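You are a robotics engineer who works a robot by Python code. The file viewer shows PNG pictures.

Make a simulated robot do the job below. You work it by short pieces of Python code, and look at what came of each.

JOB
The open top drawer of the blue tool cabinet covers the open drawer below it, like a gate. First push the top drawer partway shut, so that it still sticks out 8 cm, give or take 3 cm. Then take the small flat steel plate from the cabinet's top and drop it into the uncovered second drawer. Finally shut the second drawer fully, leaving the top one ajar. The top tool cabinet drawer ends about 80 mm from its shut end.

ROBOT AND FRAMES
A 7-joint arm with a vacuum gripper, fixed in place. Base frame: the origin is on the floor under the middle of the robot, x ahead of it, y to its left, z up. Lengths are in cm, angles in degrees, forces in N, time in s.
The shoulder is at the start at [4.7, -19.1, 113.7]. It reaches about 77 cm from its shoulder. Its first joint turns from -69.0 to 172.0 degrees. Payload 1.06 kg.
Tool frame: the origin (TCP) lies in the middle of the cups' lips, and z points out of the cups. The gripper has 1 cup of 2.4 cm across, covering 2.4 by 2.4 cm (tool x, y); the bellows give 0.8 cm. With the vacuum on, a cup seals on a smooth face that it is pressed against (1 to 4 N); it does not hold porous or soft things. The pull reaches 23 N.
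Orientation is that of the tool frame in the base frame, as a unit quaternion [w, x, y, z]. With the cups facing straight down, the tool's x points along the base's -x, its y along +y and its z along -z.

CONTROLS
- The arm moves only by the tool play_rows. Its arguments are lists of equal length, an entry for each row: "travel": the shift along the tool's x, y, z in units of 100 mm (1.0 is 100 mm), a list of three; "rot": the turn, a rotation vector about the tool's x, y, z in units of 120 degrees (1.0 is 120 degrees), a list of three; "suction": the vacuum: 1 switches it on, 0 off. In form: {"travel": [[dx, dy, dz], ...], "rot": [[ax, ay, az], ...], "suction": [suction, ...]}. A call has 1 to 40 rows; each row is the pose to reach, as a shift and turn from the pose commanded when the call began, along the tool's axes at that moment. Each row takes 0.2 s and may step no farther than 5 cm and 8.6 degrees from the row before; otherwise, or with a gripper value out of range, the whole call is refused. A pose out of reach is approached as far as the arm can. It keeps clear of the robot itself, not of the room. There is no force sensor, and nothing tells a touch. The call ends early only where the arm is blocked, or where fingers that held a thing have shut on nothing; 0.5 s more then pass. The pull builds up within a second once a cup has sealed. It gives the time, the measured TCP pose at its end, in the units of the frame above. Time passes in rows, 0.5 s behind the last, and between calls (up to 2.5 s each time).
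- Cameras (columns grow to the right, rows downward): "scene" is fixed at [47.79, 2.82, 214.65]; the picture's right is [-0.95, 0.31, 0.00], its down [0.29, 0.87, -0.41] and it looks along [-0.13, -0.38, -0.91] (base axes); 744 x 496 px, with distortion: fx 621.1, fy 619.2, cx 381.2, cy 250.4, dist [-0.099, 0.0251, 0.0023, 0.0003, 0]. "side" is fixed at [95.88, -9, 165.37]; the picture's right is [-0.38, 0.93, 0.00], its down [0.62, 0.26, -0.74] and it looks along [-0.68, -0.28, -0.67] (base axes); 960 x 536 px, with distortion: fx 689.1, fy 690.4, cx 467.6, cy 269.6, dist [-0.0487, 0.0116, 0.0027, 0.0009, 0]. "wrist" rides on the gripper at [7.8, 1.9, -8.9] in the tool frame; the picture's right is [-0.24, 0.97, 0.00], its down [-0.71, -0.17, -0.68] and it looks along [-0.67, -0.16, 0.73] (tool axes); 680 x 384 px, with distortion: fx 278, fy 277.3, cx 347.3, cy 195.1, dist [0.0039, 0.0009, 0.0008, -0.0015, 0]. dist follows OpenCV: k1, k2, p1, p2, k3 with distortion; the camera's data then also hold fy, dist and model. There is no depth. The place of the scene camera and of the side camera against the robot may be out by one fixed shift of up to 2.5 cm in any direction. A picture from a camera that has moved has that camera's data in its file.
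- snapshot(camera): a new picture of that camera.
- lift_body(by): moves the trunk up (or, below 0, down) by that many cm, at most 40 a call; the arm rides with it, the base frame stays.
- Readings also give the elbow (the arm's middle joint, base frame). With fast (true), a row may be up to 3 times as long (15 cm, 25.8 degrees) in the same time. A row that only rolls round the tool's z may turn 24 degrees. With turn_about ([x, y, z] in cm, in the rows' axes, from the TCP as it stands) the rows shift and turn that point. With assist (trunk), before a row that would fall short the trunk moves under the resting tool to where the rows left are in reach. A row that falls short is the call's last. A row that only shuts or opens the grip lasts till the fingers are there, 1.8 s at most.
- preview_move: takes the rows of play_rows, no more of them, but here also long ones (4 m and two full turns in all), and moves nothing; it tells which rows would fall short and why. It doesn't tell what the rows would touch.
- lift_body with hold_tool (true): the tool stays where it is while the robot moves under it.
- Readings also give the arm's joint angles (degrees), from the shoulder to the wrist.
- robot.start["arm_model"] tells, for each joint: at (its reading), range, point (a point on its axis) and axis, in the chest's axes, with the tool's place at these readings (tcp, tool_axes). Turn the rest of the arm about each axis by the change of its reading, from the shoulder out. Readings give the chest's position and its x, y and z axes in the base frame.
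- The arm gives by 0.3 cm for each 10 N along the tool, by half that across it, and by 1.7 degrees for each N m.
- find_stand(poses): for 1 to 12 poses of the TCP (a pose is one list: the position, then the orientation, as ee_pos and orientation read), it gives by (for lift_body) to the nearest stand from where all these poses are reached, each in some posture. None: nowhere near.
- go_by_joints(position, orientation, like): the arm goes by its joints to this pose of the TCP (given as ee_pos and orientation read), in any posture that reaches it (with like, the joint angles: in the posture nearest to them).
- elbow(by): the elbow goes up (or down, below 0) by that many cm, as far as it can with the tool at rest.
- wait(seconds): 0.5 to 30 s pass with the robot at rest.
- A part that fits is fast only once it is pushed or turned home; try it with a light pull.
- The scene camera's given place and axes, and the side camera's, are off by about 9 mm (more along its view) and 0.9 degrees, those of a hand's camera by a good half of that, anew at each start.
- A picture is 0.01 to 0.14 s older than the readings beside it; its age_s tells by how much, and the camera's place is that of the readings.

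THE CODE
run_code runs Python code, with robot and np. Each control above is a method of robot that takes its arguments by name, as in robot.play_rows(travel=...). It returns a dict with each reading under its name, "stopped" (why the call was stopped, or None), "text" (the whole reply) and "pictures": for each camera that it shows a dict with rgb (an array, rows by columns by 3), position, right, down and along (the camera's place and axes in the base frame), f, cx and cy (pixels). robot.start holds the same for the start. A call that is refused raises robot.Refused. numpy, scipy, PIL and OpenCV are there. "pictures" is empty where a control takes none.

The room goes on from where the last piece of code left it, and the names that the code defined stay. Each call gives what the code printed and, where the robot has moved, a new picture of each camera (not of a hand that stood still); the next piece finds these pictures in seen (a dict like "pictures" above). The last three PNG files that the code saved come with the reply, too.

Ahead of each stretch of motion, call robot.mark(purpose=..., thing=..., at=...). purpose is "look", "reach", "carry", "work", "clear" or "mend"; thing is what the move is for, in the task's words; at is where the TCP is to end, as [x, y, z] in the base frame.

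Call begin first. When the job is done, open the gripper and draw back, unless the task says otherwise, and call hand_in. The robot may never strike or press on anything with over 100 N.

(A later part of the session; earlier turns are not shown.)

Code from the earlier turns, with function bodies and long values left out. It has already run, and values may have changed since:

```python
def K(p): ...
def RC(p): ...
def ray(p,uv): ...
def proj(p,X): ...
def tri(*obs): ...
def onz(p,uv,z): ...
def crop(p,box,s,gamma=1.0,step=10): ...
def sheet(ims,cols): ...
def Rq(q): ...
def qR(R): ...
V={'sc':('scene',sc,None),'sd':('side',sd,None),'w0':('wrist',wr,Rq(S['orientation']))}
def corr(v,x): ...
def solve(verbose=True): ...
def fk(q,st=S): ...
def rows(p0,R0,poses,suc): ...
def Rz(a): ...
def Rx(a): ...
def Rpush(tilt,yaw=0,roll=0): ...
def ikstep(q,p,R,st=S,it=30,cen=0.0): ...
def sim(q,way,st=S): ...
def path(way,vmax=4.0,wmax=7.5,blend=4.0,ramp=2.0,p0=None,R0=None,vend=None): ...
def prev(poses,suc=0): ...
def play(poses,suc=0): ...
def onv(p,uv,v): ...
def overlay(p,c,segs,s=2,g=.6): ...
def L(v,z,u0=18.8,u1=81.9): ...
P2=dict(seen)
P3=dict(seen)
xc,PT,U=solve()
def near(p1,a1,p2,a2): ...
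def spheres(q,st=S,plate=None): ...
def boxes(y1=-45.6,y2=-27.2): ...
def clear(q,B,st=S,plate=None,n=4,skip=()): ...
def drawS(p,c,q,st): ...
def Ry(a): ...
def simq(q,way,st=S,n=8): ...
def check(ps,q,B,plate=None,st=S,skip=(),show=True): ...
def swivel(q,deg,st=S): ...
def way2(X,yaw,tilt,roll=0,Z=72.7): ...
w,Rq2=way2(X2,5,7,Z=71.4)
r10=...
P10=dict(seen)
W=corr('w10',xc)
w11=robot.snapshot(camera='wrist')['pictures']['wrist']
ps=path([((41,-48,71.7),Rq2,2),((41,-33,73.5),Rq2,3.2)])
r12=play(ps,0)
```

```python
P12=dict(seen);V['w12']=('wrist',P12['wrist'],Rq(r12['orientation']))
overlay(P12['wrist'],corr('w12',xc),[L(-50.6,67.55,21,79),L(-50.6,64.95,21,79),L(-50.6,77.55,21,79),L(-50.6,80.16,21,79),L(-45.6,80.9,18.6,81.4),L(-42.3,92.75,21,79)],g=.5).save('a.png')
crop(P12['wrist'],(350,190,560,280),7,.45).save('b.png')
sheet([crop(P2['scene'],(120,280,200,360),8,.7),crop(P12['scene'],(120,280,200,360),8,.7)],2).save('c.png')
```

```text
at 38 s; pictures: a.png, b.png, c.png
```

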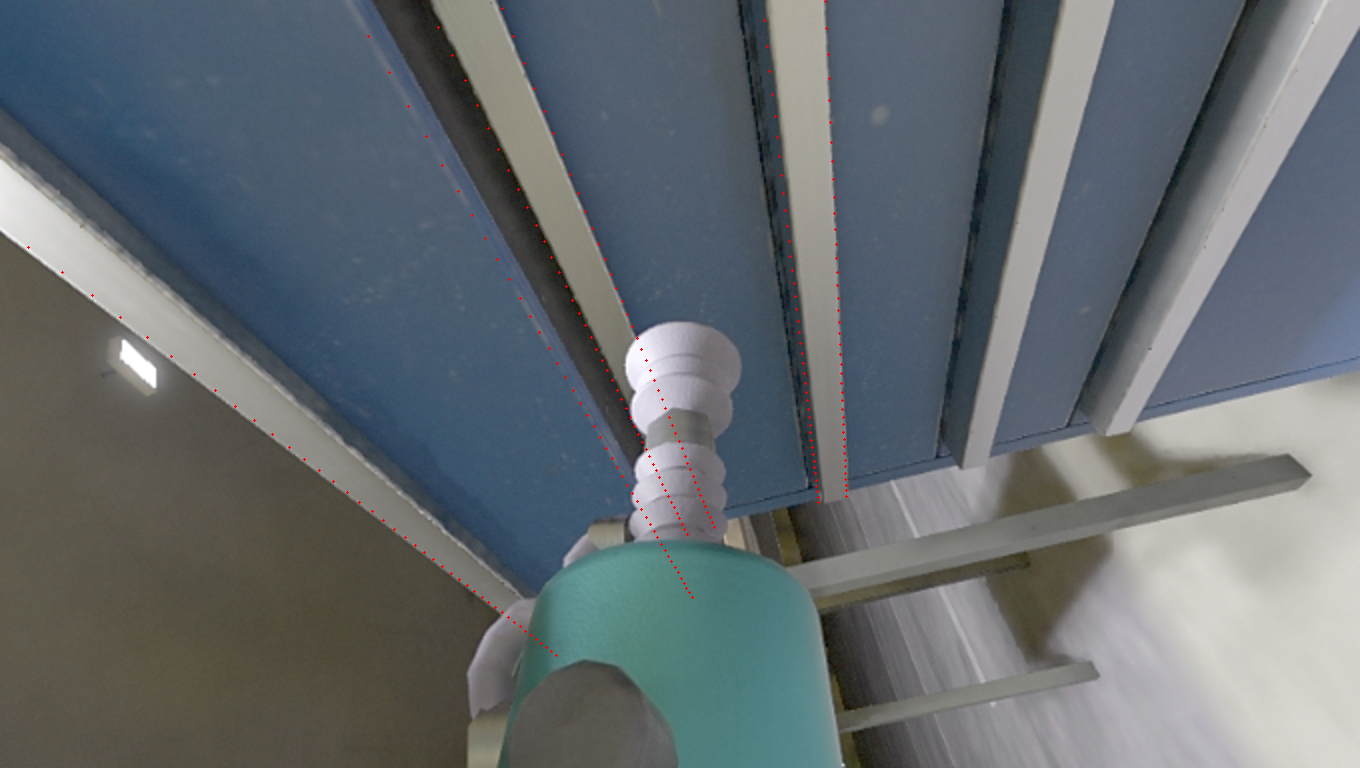

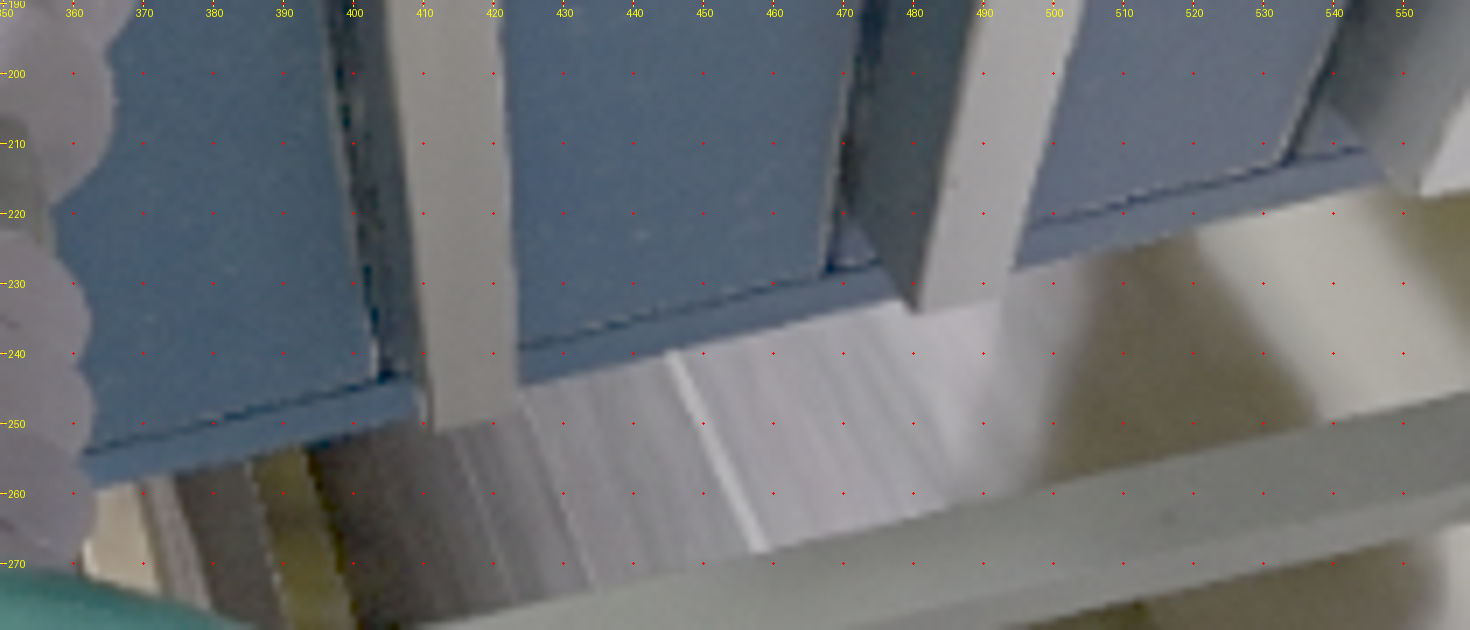

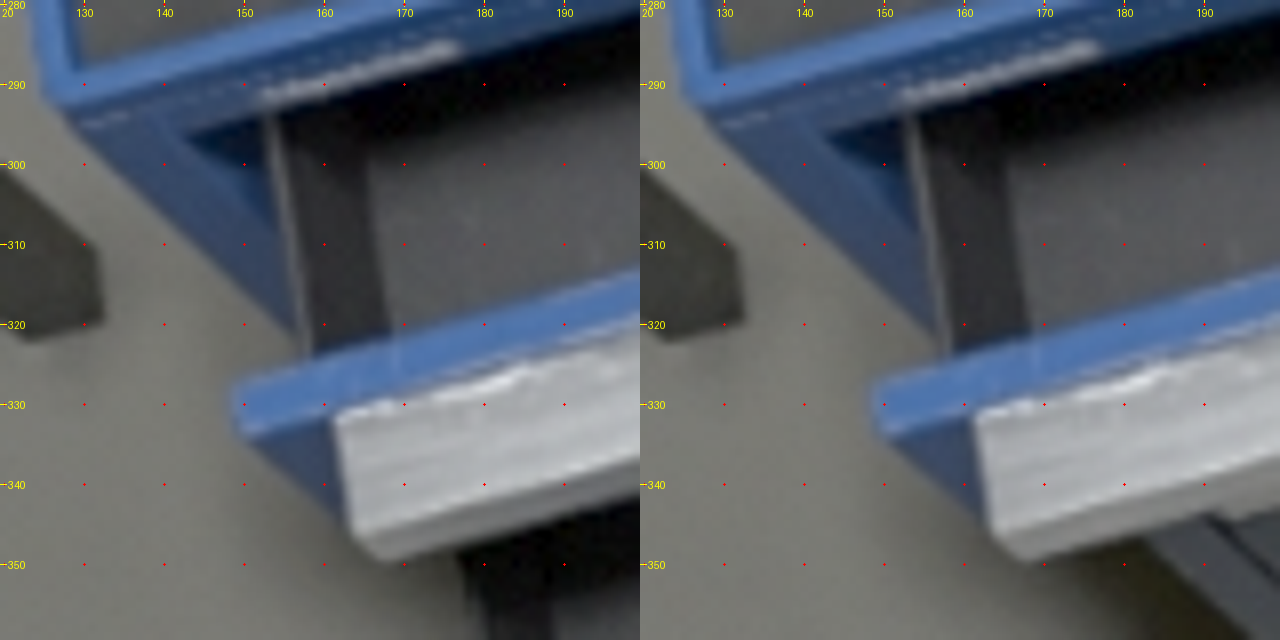

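Request:
hand_in()

```text
Handed in.
```

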